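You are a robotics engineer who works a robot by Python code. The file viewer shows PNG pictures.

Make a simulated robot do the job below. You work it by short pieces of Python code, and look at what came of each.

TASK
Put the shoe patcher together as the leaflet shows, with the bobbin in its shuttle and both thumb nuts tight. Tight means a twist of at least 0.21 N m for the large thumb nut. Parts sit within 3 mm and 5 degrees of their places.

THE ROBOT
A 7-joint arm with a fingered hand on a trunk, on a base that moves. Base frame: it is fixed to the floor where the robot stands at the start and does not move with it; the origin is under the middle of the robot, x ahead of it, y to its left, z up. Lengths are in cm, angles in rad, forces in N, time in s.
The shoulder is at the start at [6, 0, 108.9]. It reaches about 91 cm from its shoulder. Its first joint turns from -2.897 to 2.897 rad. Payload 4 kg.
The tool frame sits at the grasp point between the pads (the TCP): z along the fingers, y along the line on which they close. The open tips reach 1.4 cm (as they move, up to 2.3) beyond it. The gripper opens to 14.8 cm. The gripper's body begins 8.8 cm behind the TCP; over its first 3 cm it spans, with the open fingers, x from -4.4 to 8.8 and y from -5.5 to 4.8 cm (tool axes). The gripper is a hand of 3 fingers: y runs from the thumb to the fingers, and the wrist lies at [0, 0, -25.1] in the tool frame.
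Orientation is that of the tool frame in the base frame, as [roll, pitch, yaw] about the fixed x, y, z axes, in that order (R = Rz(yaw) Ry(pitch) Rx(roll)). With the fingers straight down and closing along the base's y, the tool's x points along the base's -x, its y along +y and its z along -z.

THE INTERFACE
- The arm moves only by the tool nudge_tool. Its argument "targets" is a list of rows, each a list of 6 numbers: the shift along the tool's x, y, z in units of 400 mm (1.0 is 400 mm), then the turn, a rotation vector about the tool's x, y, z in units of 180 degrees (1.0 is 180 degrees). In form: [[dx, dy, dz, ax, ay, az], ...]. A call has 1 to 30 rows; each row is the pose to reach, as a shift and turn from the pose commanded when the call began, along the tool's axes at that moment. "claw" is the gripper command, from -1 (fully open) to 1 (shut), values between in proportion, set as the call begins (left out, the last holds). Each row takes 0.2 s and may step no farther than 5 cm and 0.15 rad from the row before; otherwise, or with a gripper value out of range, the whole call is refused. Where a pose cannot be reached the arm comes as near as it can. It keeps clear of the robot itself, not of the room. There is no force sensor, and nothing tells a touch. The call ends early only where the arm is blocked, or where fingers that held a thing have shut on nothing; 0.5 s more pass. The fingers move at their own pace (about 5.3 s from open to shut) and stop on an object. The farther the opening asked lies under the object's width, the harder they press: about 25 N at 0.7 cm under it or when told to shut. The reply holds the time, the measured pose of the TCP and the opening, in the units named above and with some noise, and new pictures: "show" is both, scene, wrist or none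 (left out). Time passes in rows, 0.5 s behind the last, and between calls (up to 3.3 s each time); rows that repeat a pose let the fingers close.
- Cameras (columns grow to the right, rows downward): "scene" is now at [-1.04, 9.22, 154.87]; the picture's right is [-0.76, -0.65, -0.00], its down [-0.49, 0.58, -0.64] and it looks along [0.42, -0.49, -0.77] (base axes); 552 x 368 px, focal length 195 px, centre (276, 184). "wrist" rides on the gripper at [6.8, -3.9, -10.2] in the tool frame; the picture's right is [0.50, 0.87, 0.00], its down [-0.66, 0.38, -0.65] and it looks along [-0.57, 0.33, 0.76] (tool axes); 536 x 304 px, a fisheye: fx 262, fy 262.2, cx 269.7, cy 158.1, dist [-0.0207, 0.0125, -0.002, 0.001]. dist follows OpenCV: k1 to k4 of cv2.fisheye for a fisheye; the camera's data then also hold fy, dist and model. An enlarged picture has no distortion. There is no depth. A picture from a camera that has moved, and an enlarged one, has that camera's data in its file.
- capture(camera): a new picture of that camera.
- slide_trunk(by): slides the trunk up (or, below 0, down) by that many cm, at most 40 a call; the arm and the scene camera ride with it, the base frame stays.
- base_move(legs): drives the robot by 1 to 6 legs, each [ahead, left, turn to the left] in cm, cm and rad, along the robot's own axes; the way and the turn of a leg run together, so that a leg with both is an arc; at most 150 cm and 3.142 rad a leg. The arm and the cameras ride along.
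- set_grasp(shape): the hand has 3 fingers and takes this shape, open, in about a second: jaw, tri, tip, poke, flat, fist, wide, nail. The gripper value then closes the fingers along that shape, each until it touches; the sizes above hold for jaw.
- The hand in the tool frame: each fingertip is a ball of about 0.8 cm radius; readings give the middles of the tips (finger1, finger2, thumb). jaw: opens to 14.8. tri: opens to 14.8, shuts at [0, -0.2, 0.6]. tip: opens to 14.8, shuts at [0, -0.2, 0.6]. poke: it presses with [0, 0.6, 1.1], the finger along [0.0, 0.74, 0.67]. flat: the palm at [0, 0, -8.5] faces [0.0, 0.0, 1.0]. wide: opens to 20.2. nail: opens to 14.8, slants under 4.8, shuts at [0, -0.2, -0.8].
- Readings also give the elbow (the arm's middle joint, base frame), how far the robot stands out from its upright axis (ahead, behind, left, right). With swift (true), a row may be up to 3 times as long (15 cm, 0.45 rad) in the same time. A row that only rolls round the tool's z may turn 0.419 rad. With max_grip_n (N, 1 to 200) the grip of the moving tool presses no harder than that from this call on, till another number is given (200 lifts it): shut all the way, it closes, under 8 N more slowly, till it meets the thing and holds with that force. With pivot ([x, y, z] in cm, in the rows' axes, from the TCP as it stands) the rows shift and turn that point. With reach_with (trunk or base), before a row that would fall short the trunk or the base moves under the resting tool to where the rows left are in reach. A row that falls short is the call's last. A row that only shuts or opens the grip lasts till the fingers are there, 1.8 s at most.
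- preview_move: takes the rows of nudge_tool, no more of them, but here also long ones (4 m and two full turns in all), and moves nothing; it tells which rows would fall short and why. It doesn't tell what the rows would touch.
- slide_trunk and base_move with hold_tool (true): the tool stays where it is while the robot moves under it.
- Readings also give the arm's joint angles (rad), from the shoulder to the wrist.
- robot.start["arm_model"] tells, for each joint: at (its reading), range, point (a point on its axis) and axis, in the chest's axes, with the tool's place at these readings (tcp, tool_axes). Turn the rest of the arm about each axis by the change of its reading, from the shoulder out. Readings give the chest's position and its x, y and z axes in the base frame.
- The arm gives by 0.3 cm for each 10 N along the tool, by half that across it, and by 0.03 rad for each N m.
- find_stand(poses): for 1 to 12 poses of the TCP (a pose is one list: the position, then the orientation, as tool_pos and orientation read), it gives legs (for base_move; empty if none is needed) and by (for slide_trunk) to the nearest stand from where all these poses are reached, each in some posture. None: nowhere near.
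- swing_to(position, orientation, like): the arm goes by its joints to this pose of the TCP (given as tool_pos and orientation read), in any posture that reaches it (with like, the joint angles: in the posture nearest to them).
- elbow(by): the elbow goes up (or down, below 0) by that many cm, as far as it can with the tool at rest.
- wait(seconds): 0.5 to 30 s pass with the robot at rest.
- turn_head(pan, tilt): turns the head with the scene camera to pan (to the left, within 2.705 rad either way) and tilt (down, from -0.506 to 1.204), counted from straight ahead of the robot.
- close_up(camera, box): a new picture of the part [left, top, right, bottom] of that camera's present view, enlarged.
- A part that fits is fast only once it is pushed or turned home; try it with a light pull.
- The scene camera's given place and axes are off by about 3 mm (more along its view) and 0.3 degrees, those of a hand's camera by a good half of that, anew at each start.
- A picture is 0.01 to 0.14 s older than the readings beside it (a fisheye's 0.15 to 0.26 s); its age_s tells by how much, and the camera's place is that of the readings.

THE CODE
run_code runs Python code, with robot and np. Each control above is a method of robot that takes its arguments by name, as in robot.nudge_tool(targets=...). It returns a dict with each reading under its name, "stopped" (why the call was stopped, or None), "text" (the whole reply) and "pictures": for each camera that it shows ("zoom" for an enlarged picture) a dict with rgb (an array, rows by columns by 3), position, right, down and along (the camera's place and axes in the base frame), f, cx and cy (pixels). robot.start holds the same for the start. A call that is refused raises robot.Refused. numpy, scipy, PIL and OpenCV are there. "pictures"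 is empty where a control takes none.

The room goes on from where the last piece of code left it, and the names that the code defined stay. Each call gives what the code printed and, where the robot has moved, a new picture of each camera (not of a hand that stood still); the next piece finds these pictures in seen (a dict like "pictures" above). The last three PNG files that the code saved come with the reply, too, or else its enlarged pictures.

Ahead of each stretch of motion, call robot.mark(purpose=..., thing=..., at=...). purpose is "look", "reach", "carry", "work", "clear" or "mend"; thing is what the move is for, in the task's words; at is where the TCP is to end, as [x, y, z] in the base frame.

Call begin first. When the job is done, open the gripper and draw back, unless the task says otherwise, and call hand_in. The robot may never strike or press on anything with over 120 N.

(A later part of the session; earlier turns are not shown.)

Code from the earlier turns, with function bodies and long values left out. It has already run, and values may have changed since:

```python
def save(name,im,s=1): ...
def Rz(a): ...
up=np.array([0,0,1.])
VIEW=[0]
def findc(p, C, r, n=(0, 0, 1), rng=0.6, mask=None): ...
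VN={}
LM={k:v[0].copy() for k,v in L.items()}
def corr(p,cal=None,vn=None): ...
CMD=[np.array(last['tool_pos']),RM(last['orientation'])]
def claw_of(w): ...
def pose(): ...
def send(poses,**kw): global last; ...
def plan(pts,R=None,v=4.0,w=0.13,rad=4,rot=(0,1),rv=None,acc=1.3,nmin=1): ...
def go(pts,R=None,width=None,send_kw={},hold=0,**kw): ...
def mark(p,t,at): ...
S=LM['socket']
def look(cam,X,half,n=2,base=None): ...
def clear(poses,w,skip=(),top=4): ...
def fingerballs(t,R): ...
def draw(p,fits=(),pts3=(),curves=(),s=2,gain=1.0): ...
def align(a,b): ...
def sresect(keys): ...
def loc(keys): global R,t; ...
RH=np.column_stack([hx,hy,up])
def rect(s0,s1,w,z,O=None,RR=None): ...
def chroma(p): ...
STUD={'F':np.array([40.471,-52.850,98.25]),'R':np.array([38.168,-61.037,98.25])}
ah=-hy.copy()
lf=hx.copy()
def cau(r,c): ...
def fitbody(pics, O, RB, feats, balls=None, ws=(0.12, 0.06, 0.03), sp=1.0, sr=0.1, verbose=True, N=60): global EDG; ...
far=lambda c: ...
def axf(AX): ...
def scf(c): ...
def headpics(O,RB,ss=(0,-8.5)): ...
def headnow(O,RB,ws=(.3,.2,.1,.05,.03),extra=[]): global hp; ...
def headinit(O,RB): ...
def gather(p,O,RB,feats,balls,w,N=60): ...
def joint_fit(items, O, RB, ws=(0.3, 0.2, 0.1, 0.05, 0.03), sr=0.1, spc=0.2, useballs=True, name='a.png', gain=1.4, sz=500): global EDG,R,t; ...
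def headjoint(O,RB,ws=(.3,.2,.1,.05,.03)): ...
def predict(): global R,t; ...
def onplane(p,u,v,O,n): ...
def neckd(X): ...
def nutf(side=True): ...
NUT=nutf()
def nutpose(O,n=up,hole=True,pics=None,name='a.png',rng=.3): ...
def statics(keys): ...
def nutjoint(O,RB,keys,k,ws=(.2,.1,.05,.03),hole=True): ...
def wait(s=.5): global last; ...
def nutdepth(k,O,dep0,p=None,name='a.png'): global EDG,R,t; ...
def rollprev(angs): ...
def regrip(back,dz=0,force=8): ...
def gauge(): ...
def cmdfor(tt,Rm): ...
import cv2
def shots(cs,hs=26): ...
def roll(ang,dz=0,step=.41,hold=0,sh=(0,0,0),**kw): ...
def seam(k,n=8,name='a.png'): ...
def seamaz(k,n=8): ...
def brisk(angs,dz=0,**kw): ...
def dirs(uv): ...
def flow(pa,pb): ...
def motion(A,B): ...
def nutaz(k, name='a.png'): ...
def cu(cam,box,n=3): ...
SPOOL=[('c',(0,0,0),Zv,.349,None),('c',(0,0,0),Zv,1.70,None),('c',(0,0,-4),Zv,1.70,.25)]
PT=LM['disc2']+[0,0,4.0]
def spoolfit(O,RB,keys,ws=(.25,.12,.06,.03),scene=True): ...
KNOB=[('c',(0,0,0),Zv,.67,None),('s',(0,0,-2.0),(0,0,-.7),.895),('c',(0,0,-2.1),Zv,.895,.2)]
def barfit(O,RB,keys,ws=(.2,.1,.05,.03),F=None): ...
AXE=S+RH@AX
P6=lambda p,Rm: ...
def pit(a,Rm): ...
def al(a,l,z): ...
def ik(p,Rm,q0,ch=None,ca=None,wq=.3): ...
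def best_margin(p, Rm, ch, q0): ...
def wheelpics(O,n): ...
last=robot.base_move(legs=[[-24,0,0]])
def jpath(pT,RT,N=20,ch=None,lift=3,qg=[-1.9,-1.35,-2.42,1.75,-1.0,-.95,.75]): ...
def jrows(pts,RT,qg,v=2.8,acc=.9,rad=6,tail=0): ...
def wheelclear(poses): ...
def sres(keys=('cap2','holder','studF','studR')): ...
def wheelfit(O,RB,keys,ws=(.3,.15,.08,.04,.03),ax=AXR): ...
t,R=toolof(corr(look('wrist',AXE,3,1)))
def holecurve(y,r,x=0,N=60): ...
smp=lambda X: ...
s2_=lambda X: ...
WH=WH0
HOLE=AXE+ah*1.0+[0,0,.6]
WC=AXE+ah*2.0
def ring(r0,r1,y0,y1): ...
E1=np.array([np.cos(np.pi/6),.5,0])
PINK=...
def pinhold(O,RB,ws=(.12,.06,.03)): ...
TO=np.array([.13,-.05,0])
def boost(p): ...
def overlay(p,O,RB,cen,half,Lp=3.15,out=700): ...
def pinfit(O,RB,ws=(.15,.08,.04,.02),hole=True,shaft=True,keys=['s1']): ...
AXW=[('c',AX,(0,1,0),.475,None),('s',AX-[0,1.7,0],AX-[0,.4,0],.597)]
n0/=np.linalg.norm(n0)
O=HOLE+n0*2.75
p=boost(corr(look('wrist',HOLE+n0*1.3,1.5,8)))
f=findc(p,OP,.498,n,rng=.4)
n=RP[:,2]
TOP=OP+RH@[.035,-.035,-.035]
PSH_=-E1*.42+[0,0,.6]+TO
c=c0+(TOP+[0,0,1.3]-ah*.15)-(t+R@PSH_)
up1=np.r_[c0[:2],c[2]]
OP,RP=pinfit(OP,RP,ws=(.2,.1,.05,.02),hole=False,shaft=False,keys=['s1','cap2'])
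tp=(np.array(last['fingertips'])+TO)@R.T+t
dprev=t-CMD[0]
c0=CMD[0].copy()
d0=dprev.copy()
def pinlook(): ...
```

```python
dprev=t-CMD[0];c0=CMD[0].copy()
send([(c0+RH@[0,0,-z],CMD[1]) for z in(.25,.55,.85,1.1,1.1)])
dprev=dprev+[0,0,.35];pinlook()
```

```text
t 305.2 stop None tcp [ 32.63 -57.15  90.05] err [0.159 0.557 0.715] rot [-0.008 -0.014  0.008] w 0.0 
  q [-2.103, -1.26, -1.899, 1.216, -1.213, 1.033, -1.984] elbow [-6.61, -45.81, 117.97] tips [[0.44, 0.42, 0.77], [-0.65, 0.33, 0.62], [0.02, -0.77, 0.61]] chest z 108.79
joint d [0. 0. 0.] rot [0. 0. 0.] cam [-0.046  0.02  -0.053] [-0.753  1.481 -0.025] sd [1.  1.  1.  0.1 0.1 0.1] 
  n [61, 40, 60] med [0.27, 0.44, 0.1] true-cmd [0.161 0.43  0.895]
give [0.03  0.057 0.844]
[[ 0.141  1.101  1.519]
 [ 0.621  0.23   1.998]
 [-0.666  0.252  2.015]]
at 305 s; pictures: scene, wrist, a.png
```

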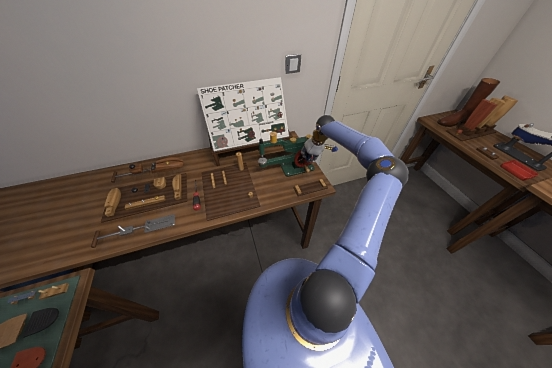

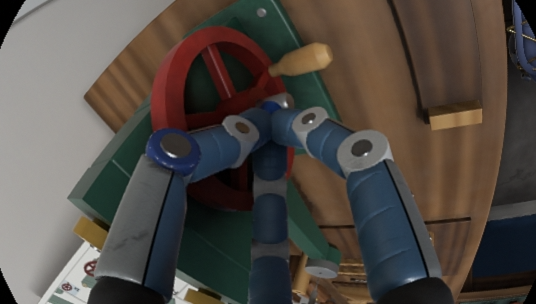

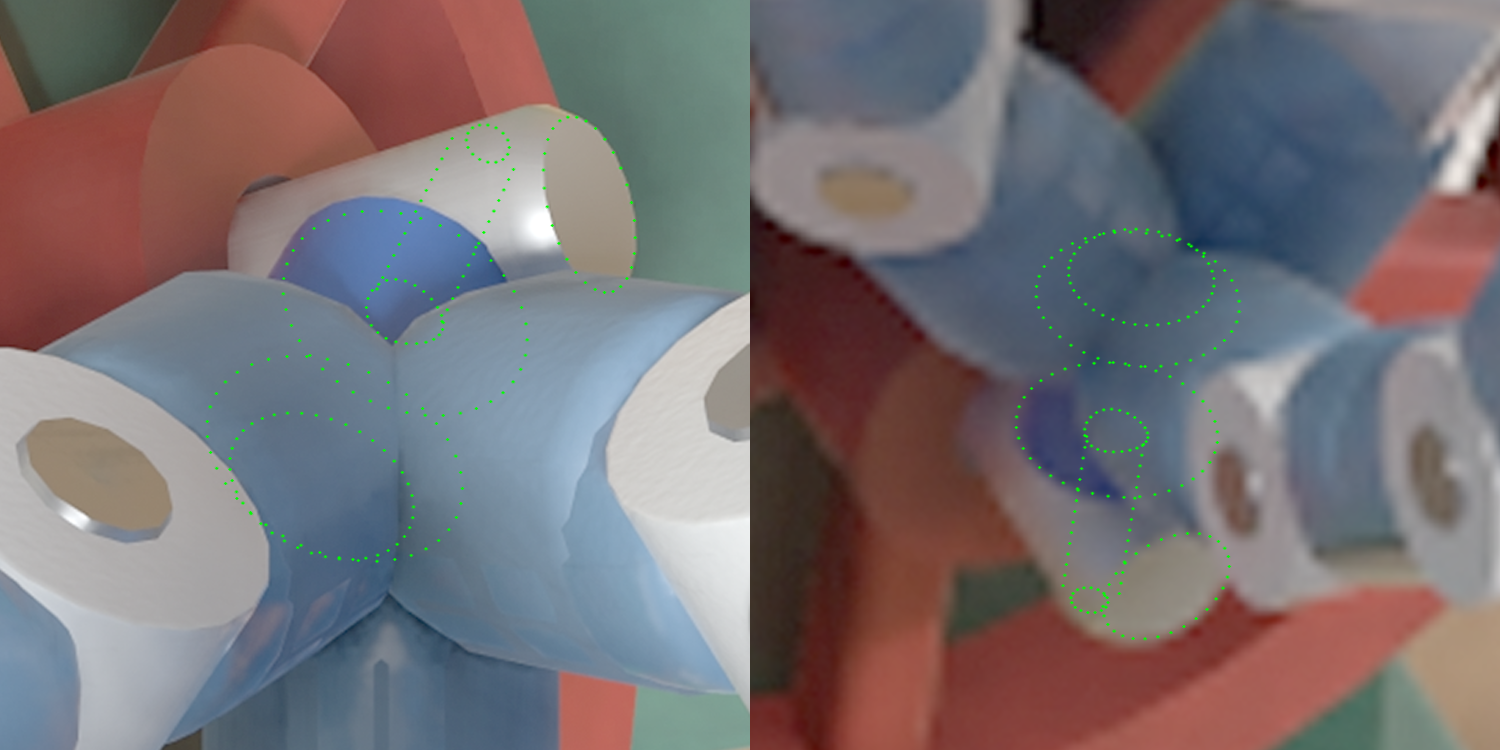

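```python
c0=CMD[0].copy();end=c0+[0,0,8]-ah*11
pts=[c0+[0,0,1.9],c0+[0,0,4]-ah*4,end]
ps=plan(pts,rad=.8,v=2.2,acc=.6);ws=np.minimum(6,.56*np.arange(1,len(ps)+1)+.6);print(np.round([(p_-c0)@RH for p_,_ in ps],1),clear([(p_+d0+R_@TO,R_) for p_,R_ in ps],ws))
tx=send(ps,preview=True);assert 'every row' in tx
mark('clear','lock pin',end)
send([(c0+[0,0,z],CMD[1]) for z in(.6,1.4,1.8)])
if last['stopped']: CMD[0],CMD[1]=pose()
go([c0+[0,0,4]-ah*4,end],width=6,rad=2,v=2.2,acc=.9,hold=1)
dprev=d0;predict();sres(('cap2','holder','studF','studR'))
cen=HOLE+[0,0,.3];O=HOLE+[0,0,1.4]
save('a.png',np.hstack([draw(boost(corr(look('wrist',cen,2.5,4))))[::2,::2],overlay(boost(corr(look('scene',cen,2.2,8))),O,np.eye(3),cen,2.6,3.0,out=536)]))
save('b.png',draw(corr(look('scene',S-lf*13+[0,0,3],21,3)),gain=1.5))
```

```text
[[ 0.   0.   0.4]
 [ 0.   0.   1.4]
 [ 0.   1.1  2.5]
 [ 0.   3.1  3.5]
 [-0.   5.   4.6]
 [-0.   6.9  5.6]
 [ 0.   8.7  6.7]
 [ 0.  10.   7.4]
 [ 0.  10.7  7.9]
 [ 0.  11.   8. ]] [('axle', (0.49, 'f1', 0)), ('rim', (0.51, 'th', 1)), ('hub', (0.67, 'f2', 0)), ('spokes', (0.91, 'th', 0))]
t 306.3 stop None tcp [ 32.6  -57.23  91.15] err [0.129 0.477 0.015] rot [-0.003 -0.005  0.005] w 0.0 
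  q [-2.107, -1.248, -1.887, 1.201, -1.196, 1.065, -1.997] elbow [-6.5, -45.8, 118.57] tips [[0.44, 0.42, 0.77], [-0.65, 0.33, 0.62], [0.06, -0.56, 0.77]] chest z 108.75
t 308.3 stop None tcp [ 22.18 -54.35  97.41] err [0.299 0.382 0.075] rot [-0.002  0.001  0.006] w 5.98 
  q [-1.749, -1.044, -1.747, 1.644, -1.124, 1.044, -1.909] elbow [-17.72, -45.18, 125.1] tips [[3.31, 1.91, 0.63], [-3.28, 1.87, 0.63], [-0.08, -3.77, 0.53]] chest z 108.75
scene shift [ 0.     0.004 -0.   ] res 0.018
at 308 s; pictures: scene, wrist, a.png, b.png
```

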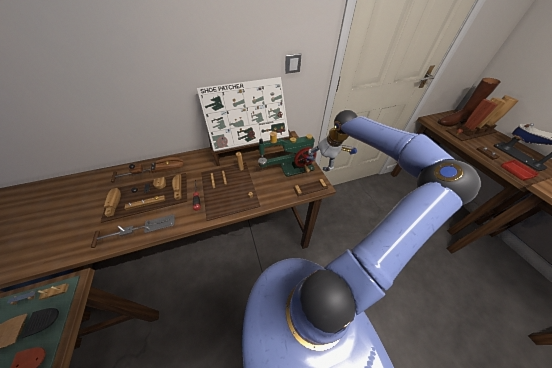

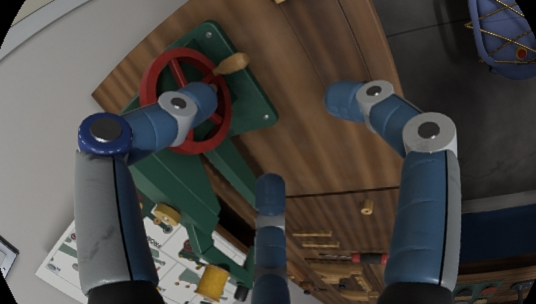

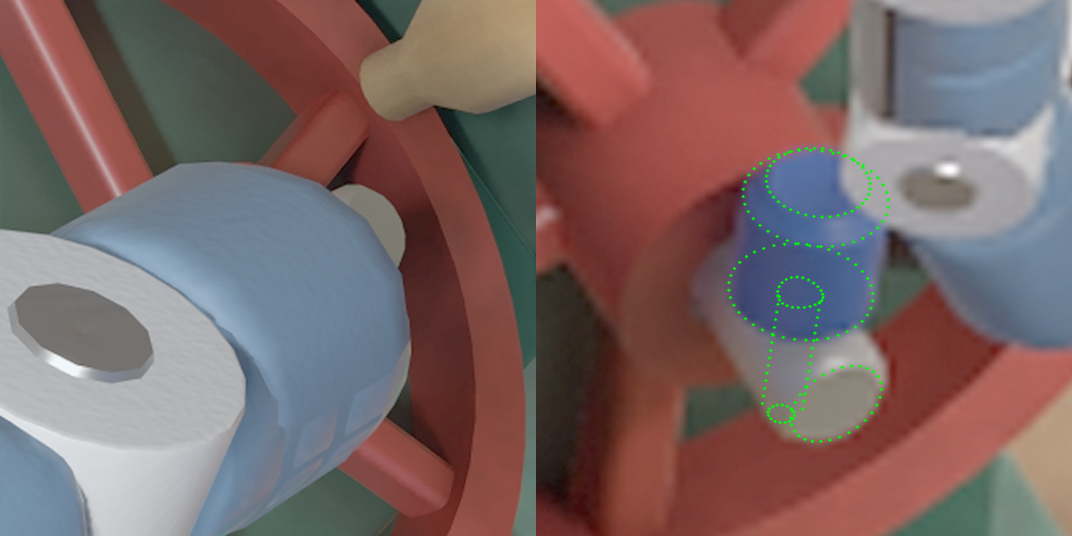

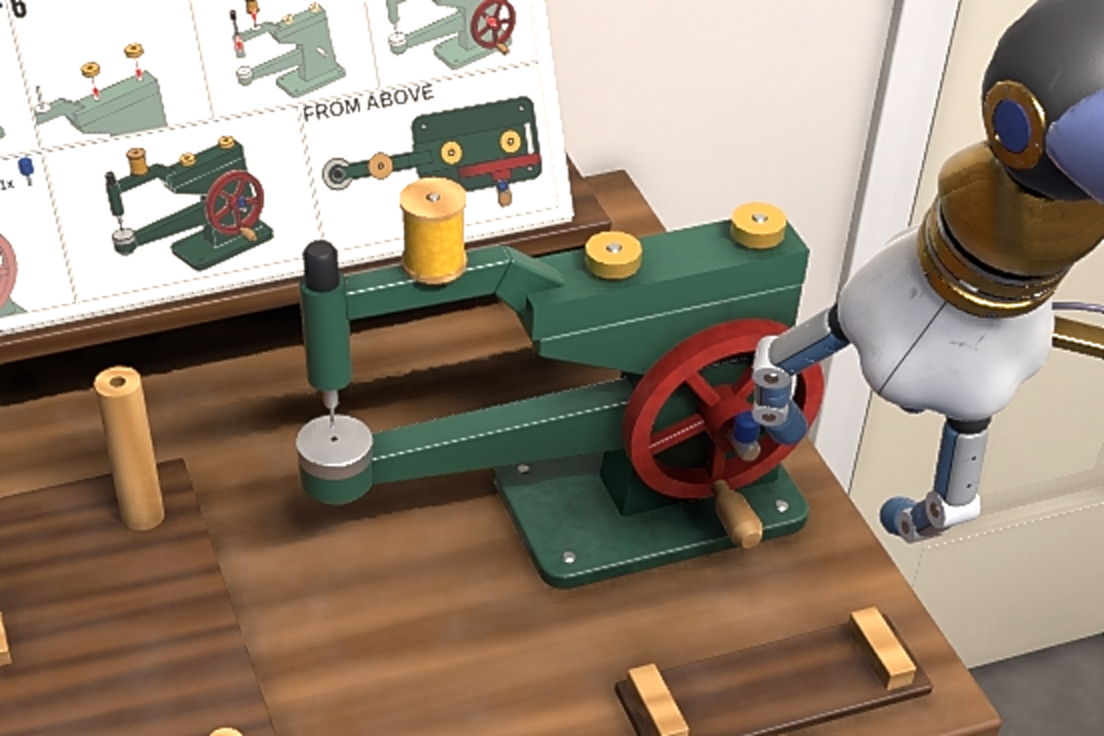

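```python
fb=fingerballs(t,R)
pq=[corr(look('scene',WC+ah*1.2,7,4)),corr(look('wrist',WC+ah*1.2,7,4))]
O,RB=fitbody(pq,WC,align(up,-ah),WH[2:],fb,ws=(.15,.08,.04));print('wheel off',RH.T@(O-WC),'axis',RH.T@RB[:,2])
q=corr(look('scene',LM['knob3']-[0,0,1],2.5,6));O,RB=fitbody([boost(q)],LM['knob3'],np.eye(3),KNOB,None,ws=(.08,.04),sp=.1,sr=.02);print('needle bar off',O-LM['knob3'])
q2=corr(look('scene',PT-[0,0,2],3,4));O,RB=fitbody([q2],PT,np.eye(3),SPOOL[1:],None,ws=(.1,.05),sp=.1);print('spool off',O-PT,RB[:,2])
q3=boost(corr(look('scene',HOLE+[0,0,.7],2,8)));O,RB=fitbody([q3],HOLE+[0,0,1.4],np.eye(3),PINK[1:],fb,ws=(.08,.04),sp=.05);print('pin off',O-HOLE-[0,0,1.4],RB[:,2])
for k,a0 in(('F',13.8),('R',27.8)):
    q4=corr(look('scene',STUD[k],2,6));O,RB=fitbody([q4],STUD[k]-[0,0,.107],Rz(np.radians(a0)),NUT[1:],None,ws=(.06,.03),sp=.05,sr=np.array([.01,.01,.2]),verbose=False);print(k,O-STUD[k],np.degrees(np.arctan2(RB[1,0],RB[0,0])))
print(clear([(t,R)],6))
save('a.png',cv2.resize(cu('scene',[75,140,275,255])['rgb'],None,fx=2,fy=2,interpolation=cv2.INTER_CUBIC))
save('b.png',cv2.resize(np.asarray(robot.start['pictures']['scene']['rgb']),None,fx=2,fy=2,interpolation=cv2.INTER_CUBIC))
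```

```text
body [ 34.141 -57.731  87.203] d [-0.128  0.132  0.051] rot [-0.057  0.028 -0.002] n [97, 86] med 1.14 sd [0.005 0.003 0.006 0.004 0.002 0.001]
wheel off [0.092 0.159 0.051] axis [0.003 1.    0.012]
body [ 45.004 -37.535 101.649] d [ 0.136 -0.044 -0.129] rot [ 0.    -0.007 -0.   ] n [97] med 0.55 sd [0.06  0.032 0.049 0.004 0.005 0.02 ]
needle bar off [ 0.136 -0.044 -0.129]
body [ 43.229 -43.187 103.465] d [-0.007  0.086 -0.011] rot [-0.002  0.001 -0.031] n [82] med 0.31 sd [0.062 0.04  0.051 0.002 0.002 0.028]
spool off [-0.007  0.086 -0.011] [0.001 0.002 1.   ]
body [ 33.3   -57.589  89.141] d [-0.005  0.004 -0.011] rot [-0.008  0.028 -0.017] n [70] med 0.44 sd [0.027 0.028 0.033 0.006 0.007 0.04 ]
pin off [-0.005  0.004 -0.011] [0.028 0.008 1.   ]
F [-0.023  0.014 -0.091] 14.725915228645157
R [-0.007  0.007 -0.106] 28.825727435472565
[('rim', (12.02, 'th', 0)), ('top', (12.19, 'th', 0)), ('axle', (12.61, 'th', 0)), ('nutF', (12.67, 'f2', 0))]
at 308 s; pictures: a.png, b.png
```

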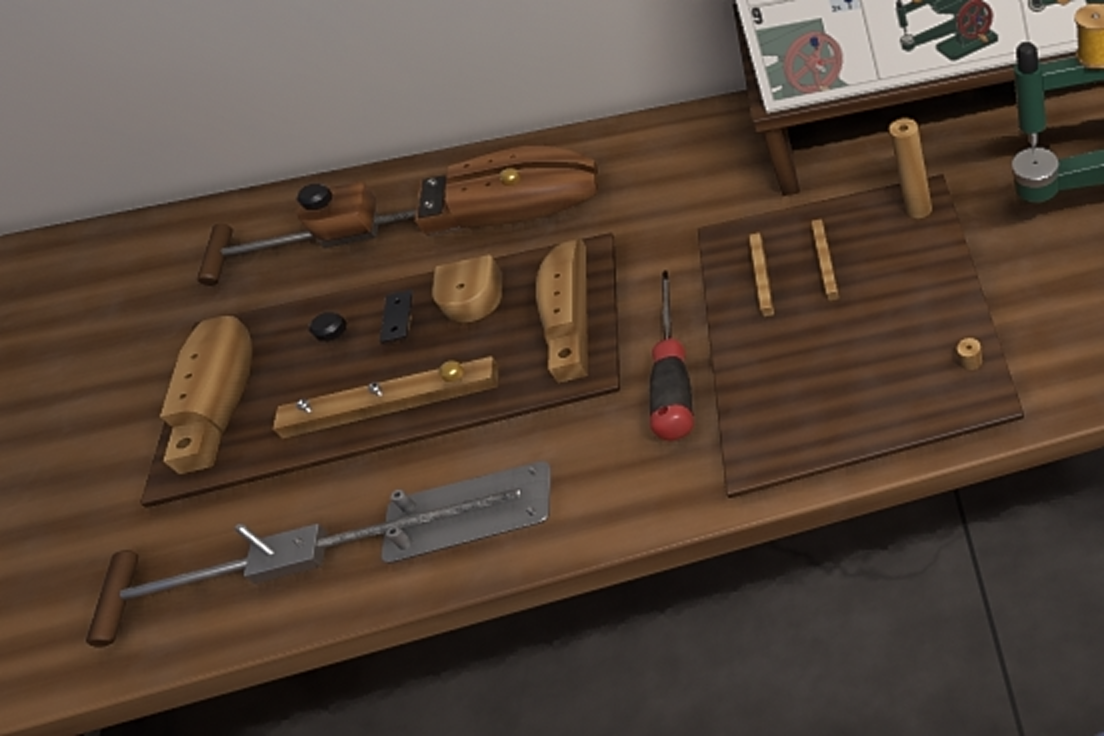

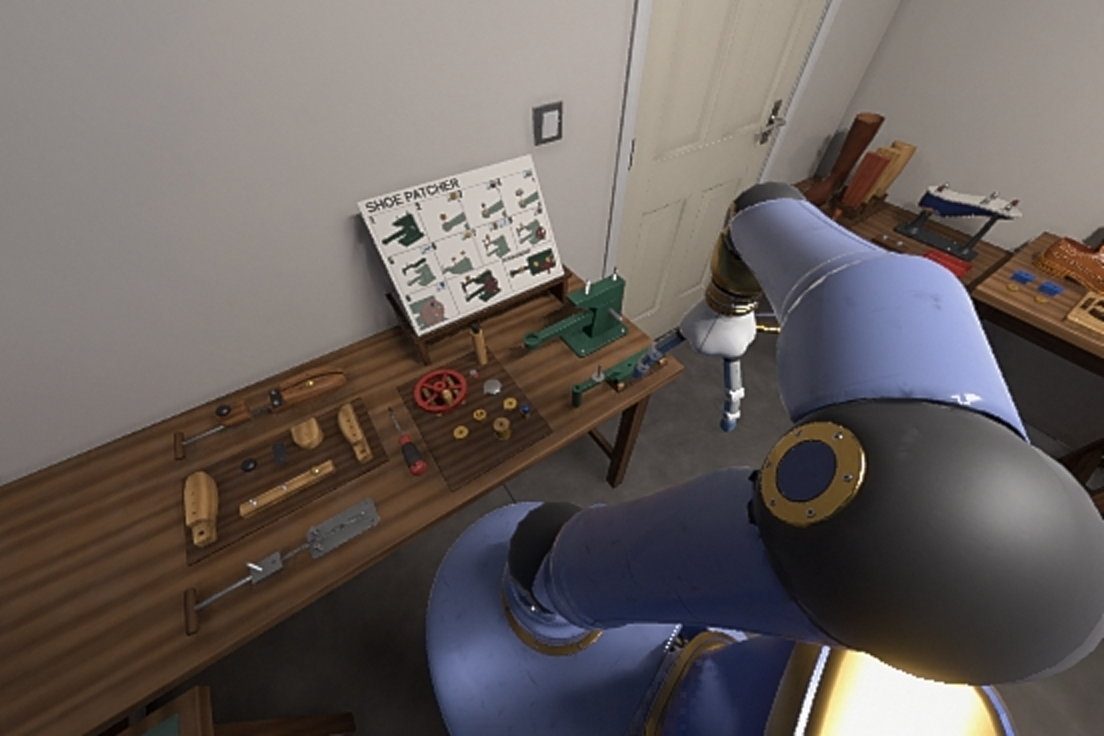

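```python
joint_fit(statics(['s1','s2']),WC,np.eye(3),(.5,.25,.12,.06),name=None)
it=[(boost(corr(look('scene',WC+ah*1.2,7,5))),WH[2:],True),(boost(corr(look('wrist',WC+ah*1.2,6.5,5))),WH[2:],True)]+statics(['s1','s2'])
O,RB=joint_fit(it,WC,align(up,-ah),(.2,.1,.05,.03),gain=1.1);print('wheel off',RH.T@(O-WC),'axis',RH.T@RB[:,2])
```

```text
joint d [0. 0. 0.] rot [0. 0. 0.] cam [-0.103 -0.136 -0.075] [-0.726  0.218  0.301] sd [1.  1.  1.  0.1 0.1 0.1] 
  n [40, 40] med [0.42, 0.38] true-cmd [0.284 0.223 0.066]
joint d [ 0.046 -0.037 -0.103] rot [-0.001  0.004  0.002] cam [-0.109 -0.14  -0.069] [-0.837  0.212  0.179] sd [0.009 0.009 0.011 0.096 0.027 0.001] 
  n [96, 94, 40, 40] med [1.05, 0.77, 0.37, 0.32] true-cmd [0.289 0.221 0.061]
wheel off [-0.023 -0.054 -0.103] axis [-0.002  1.     0.004]
at 308 s; pictures: a.png
```

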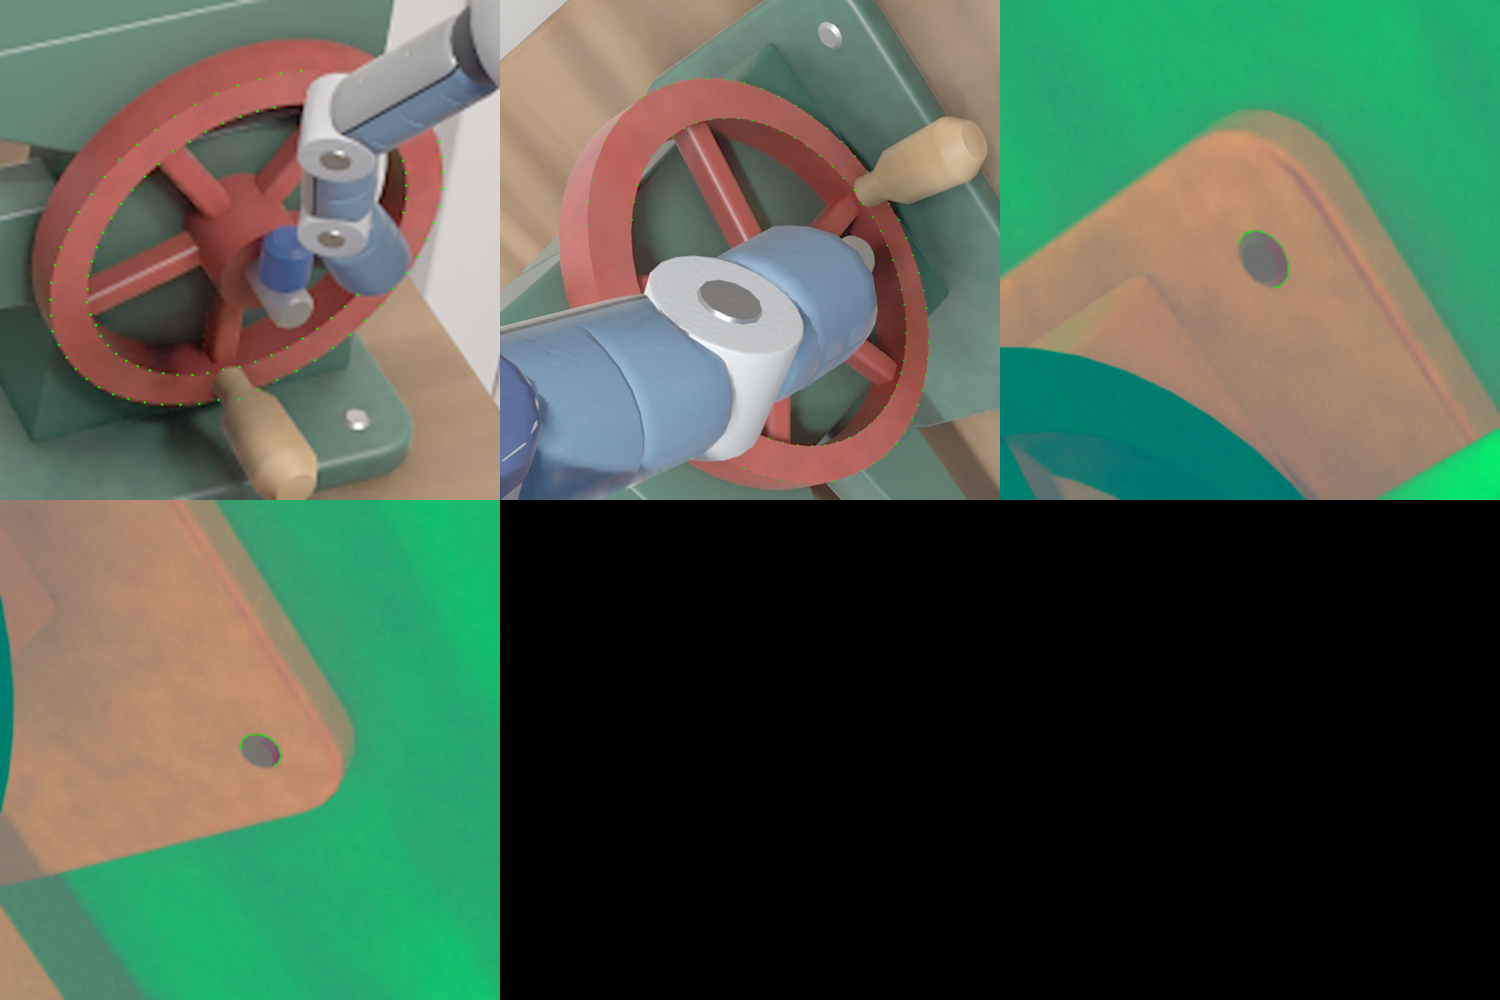

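Request:
hand_in()

```text
Handed in.
```

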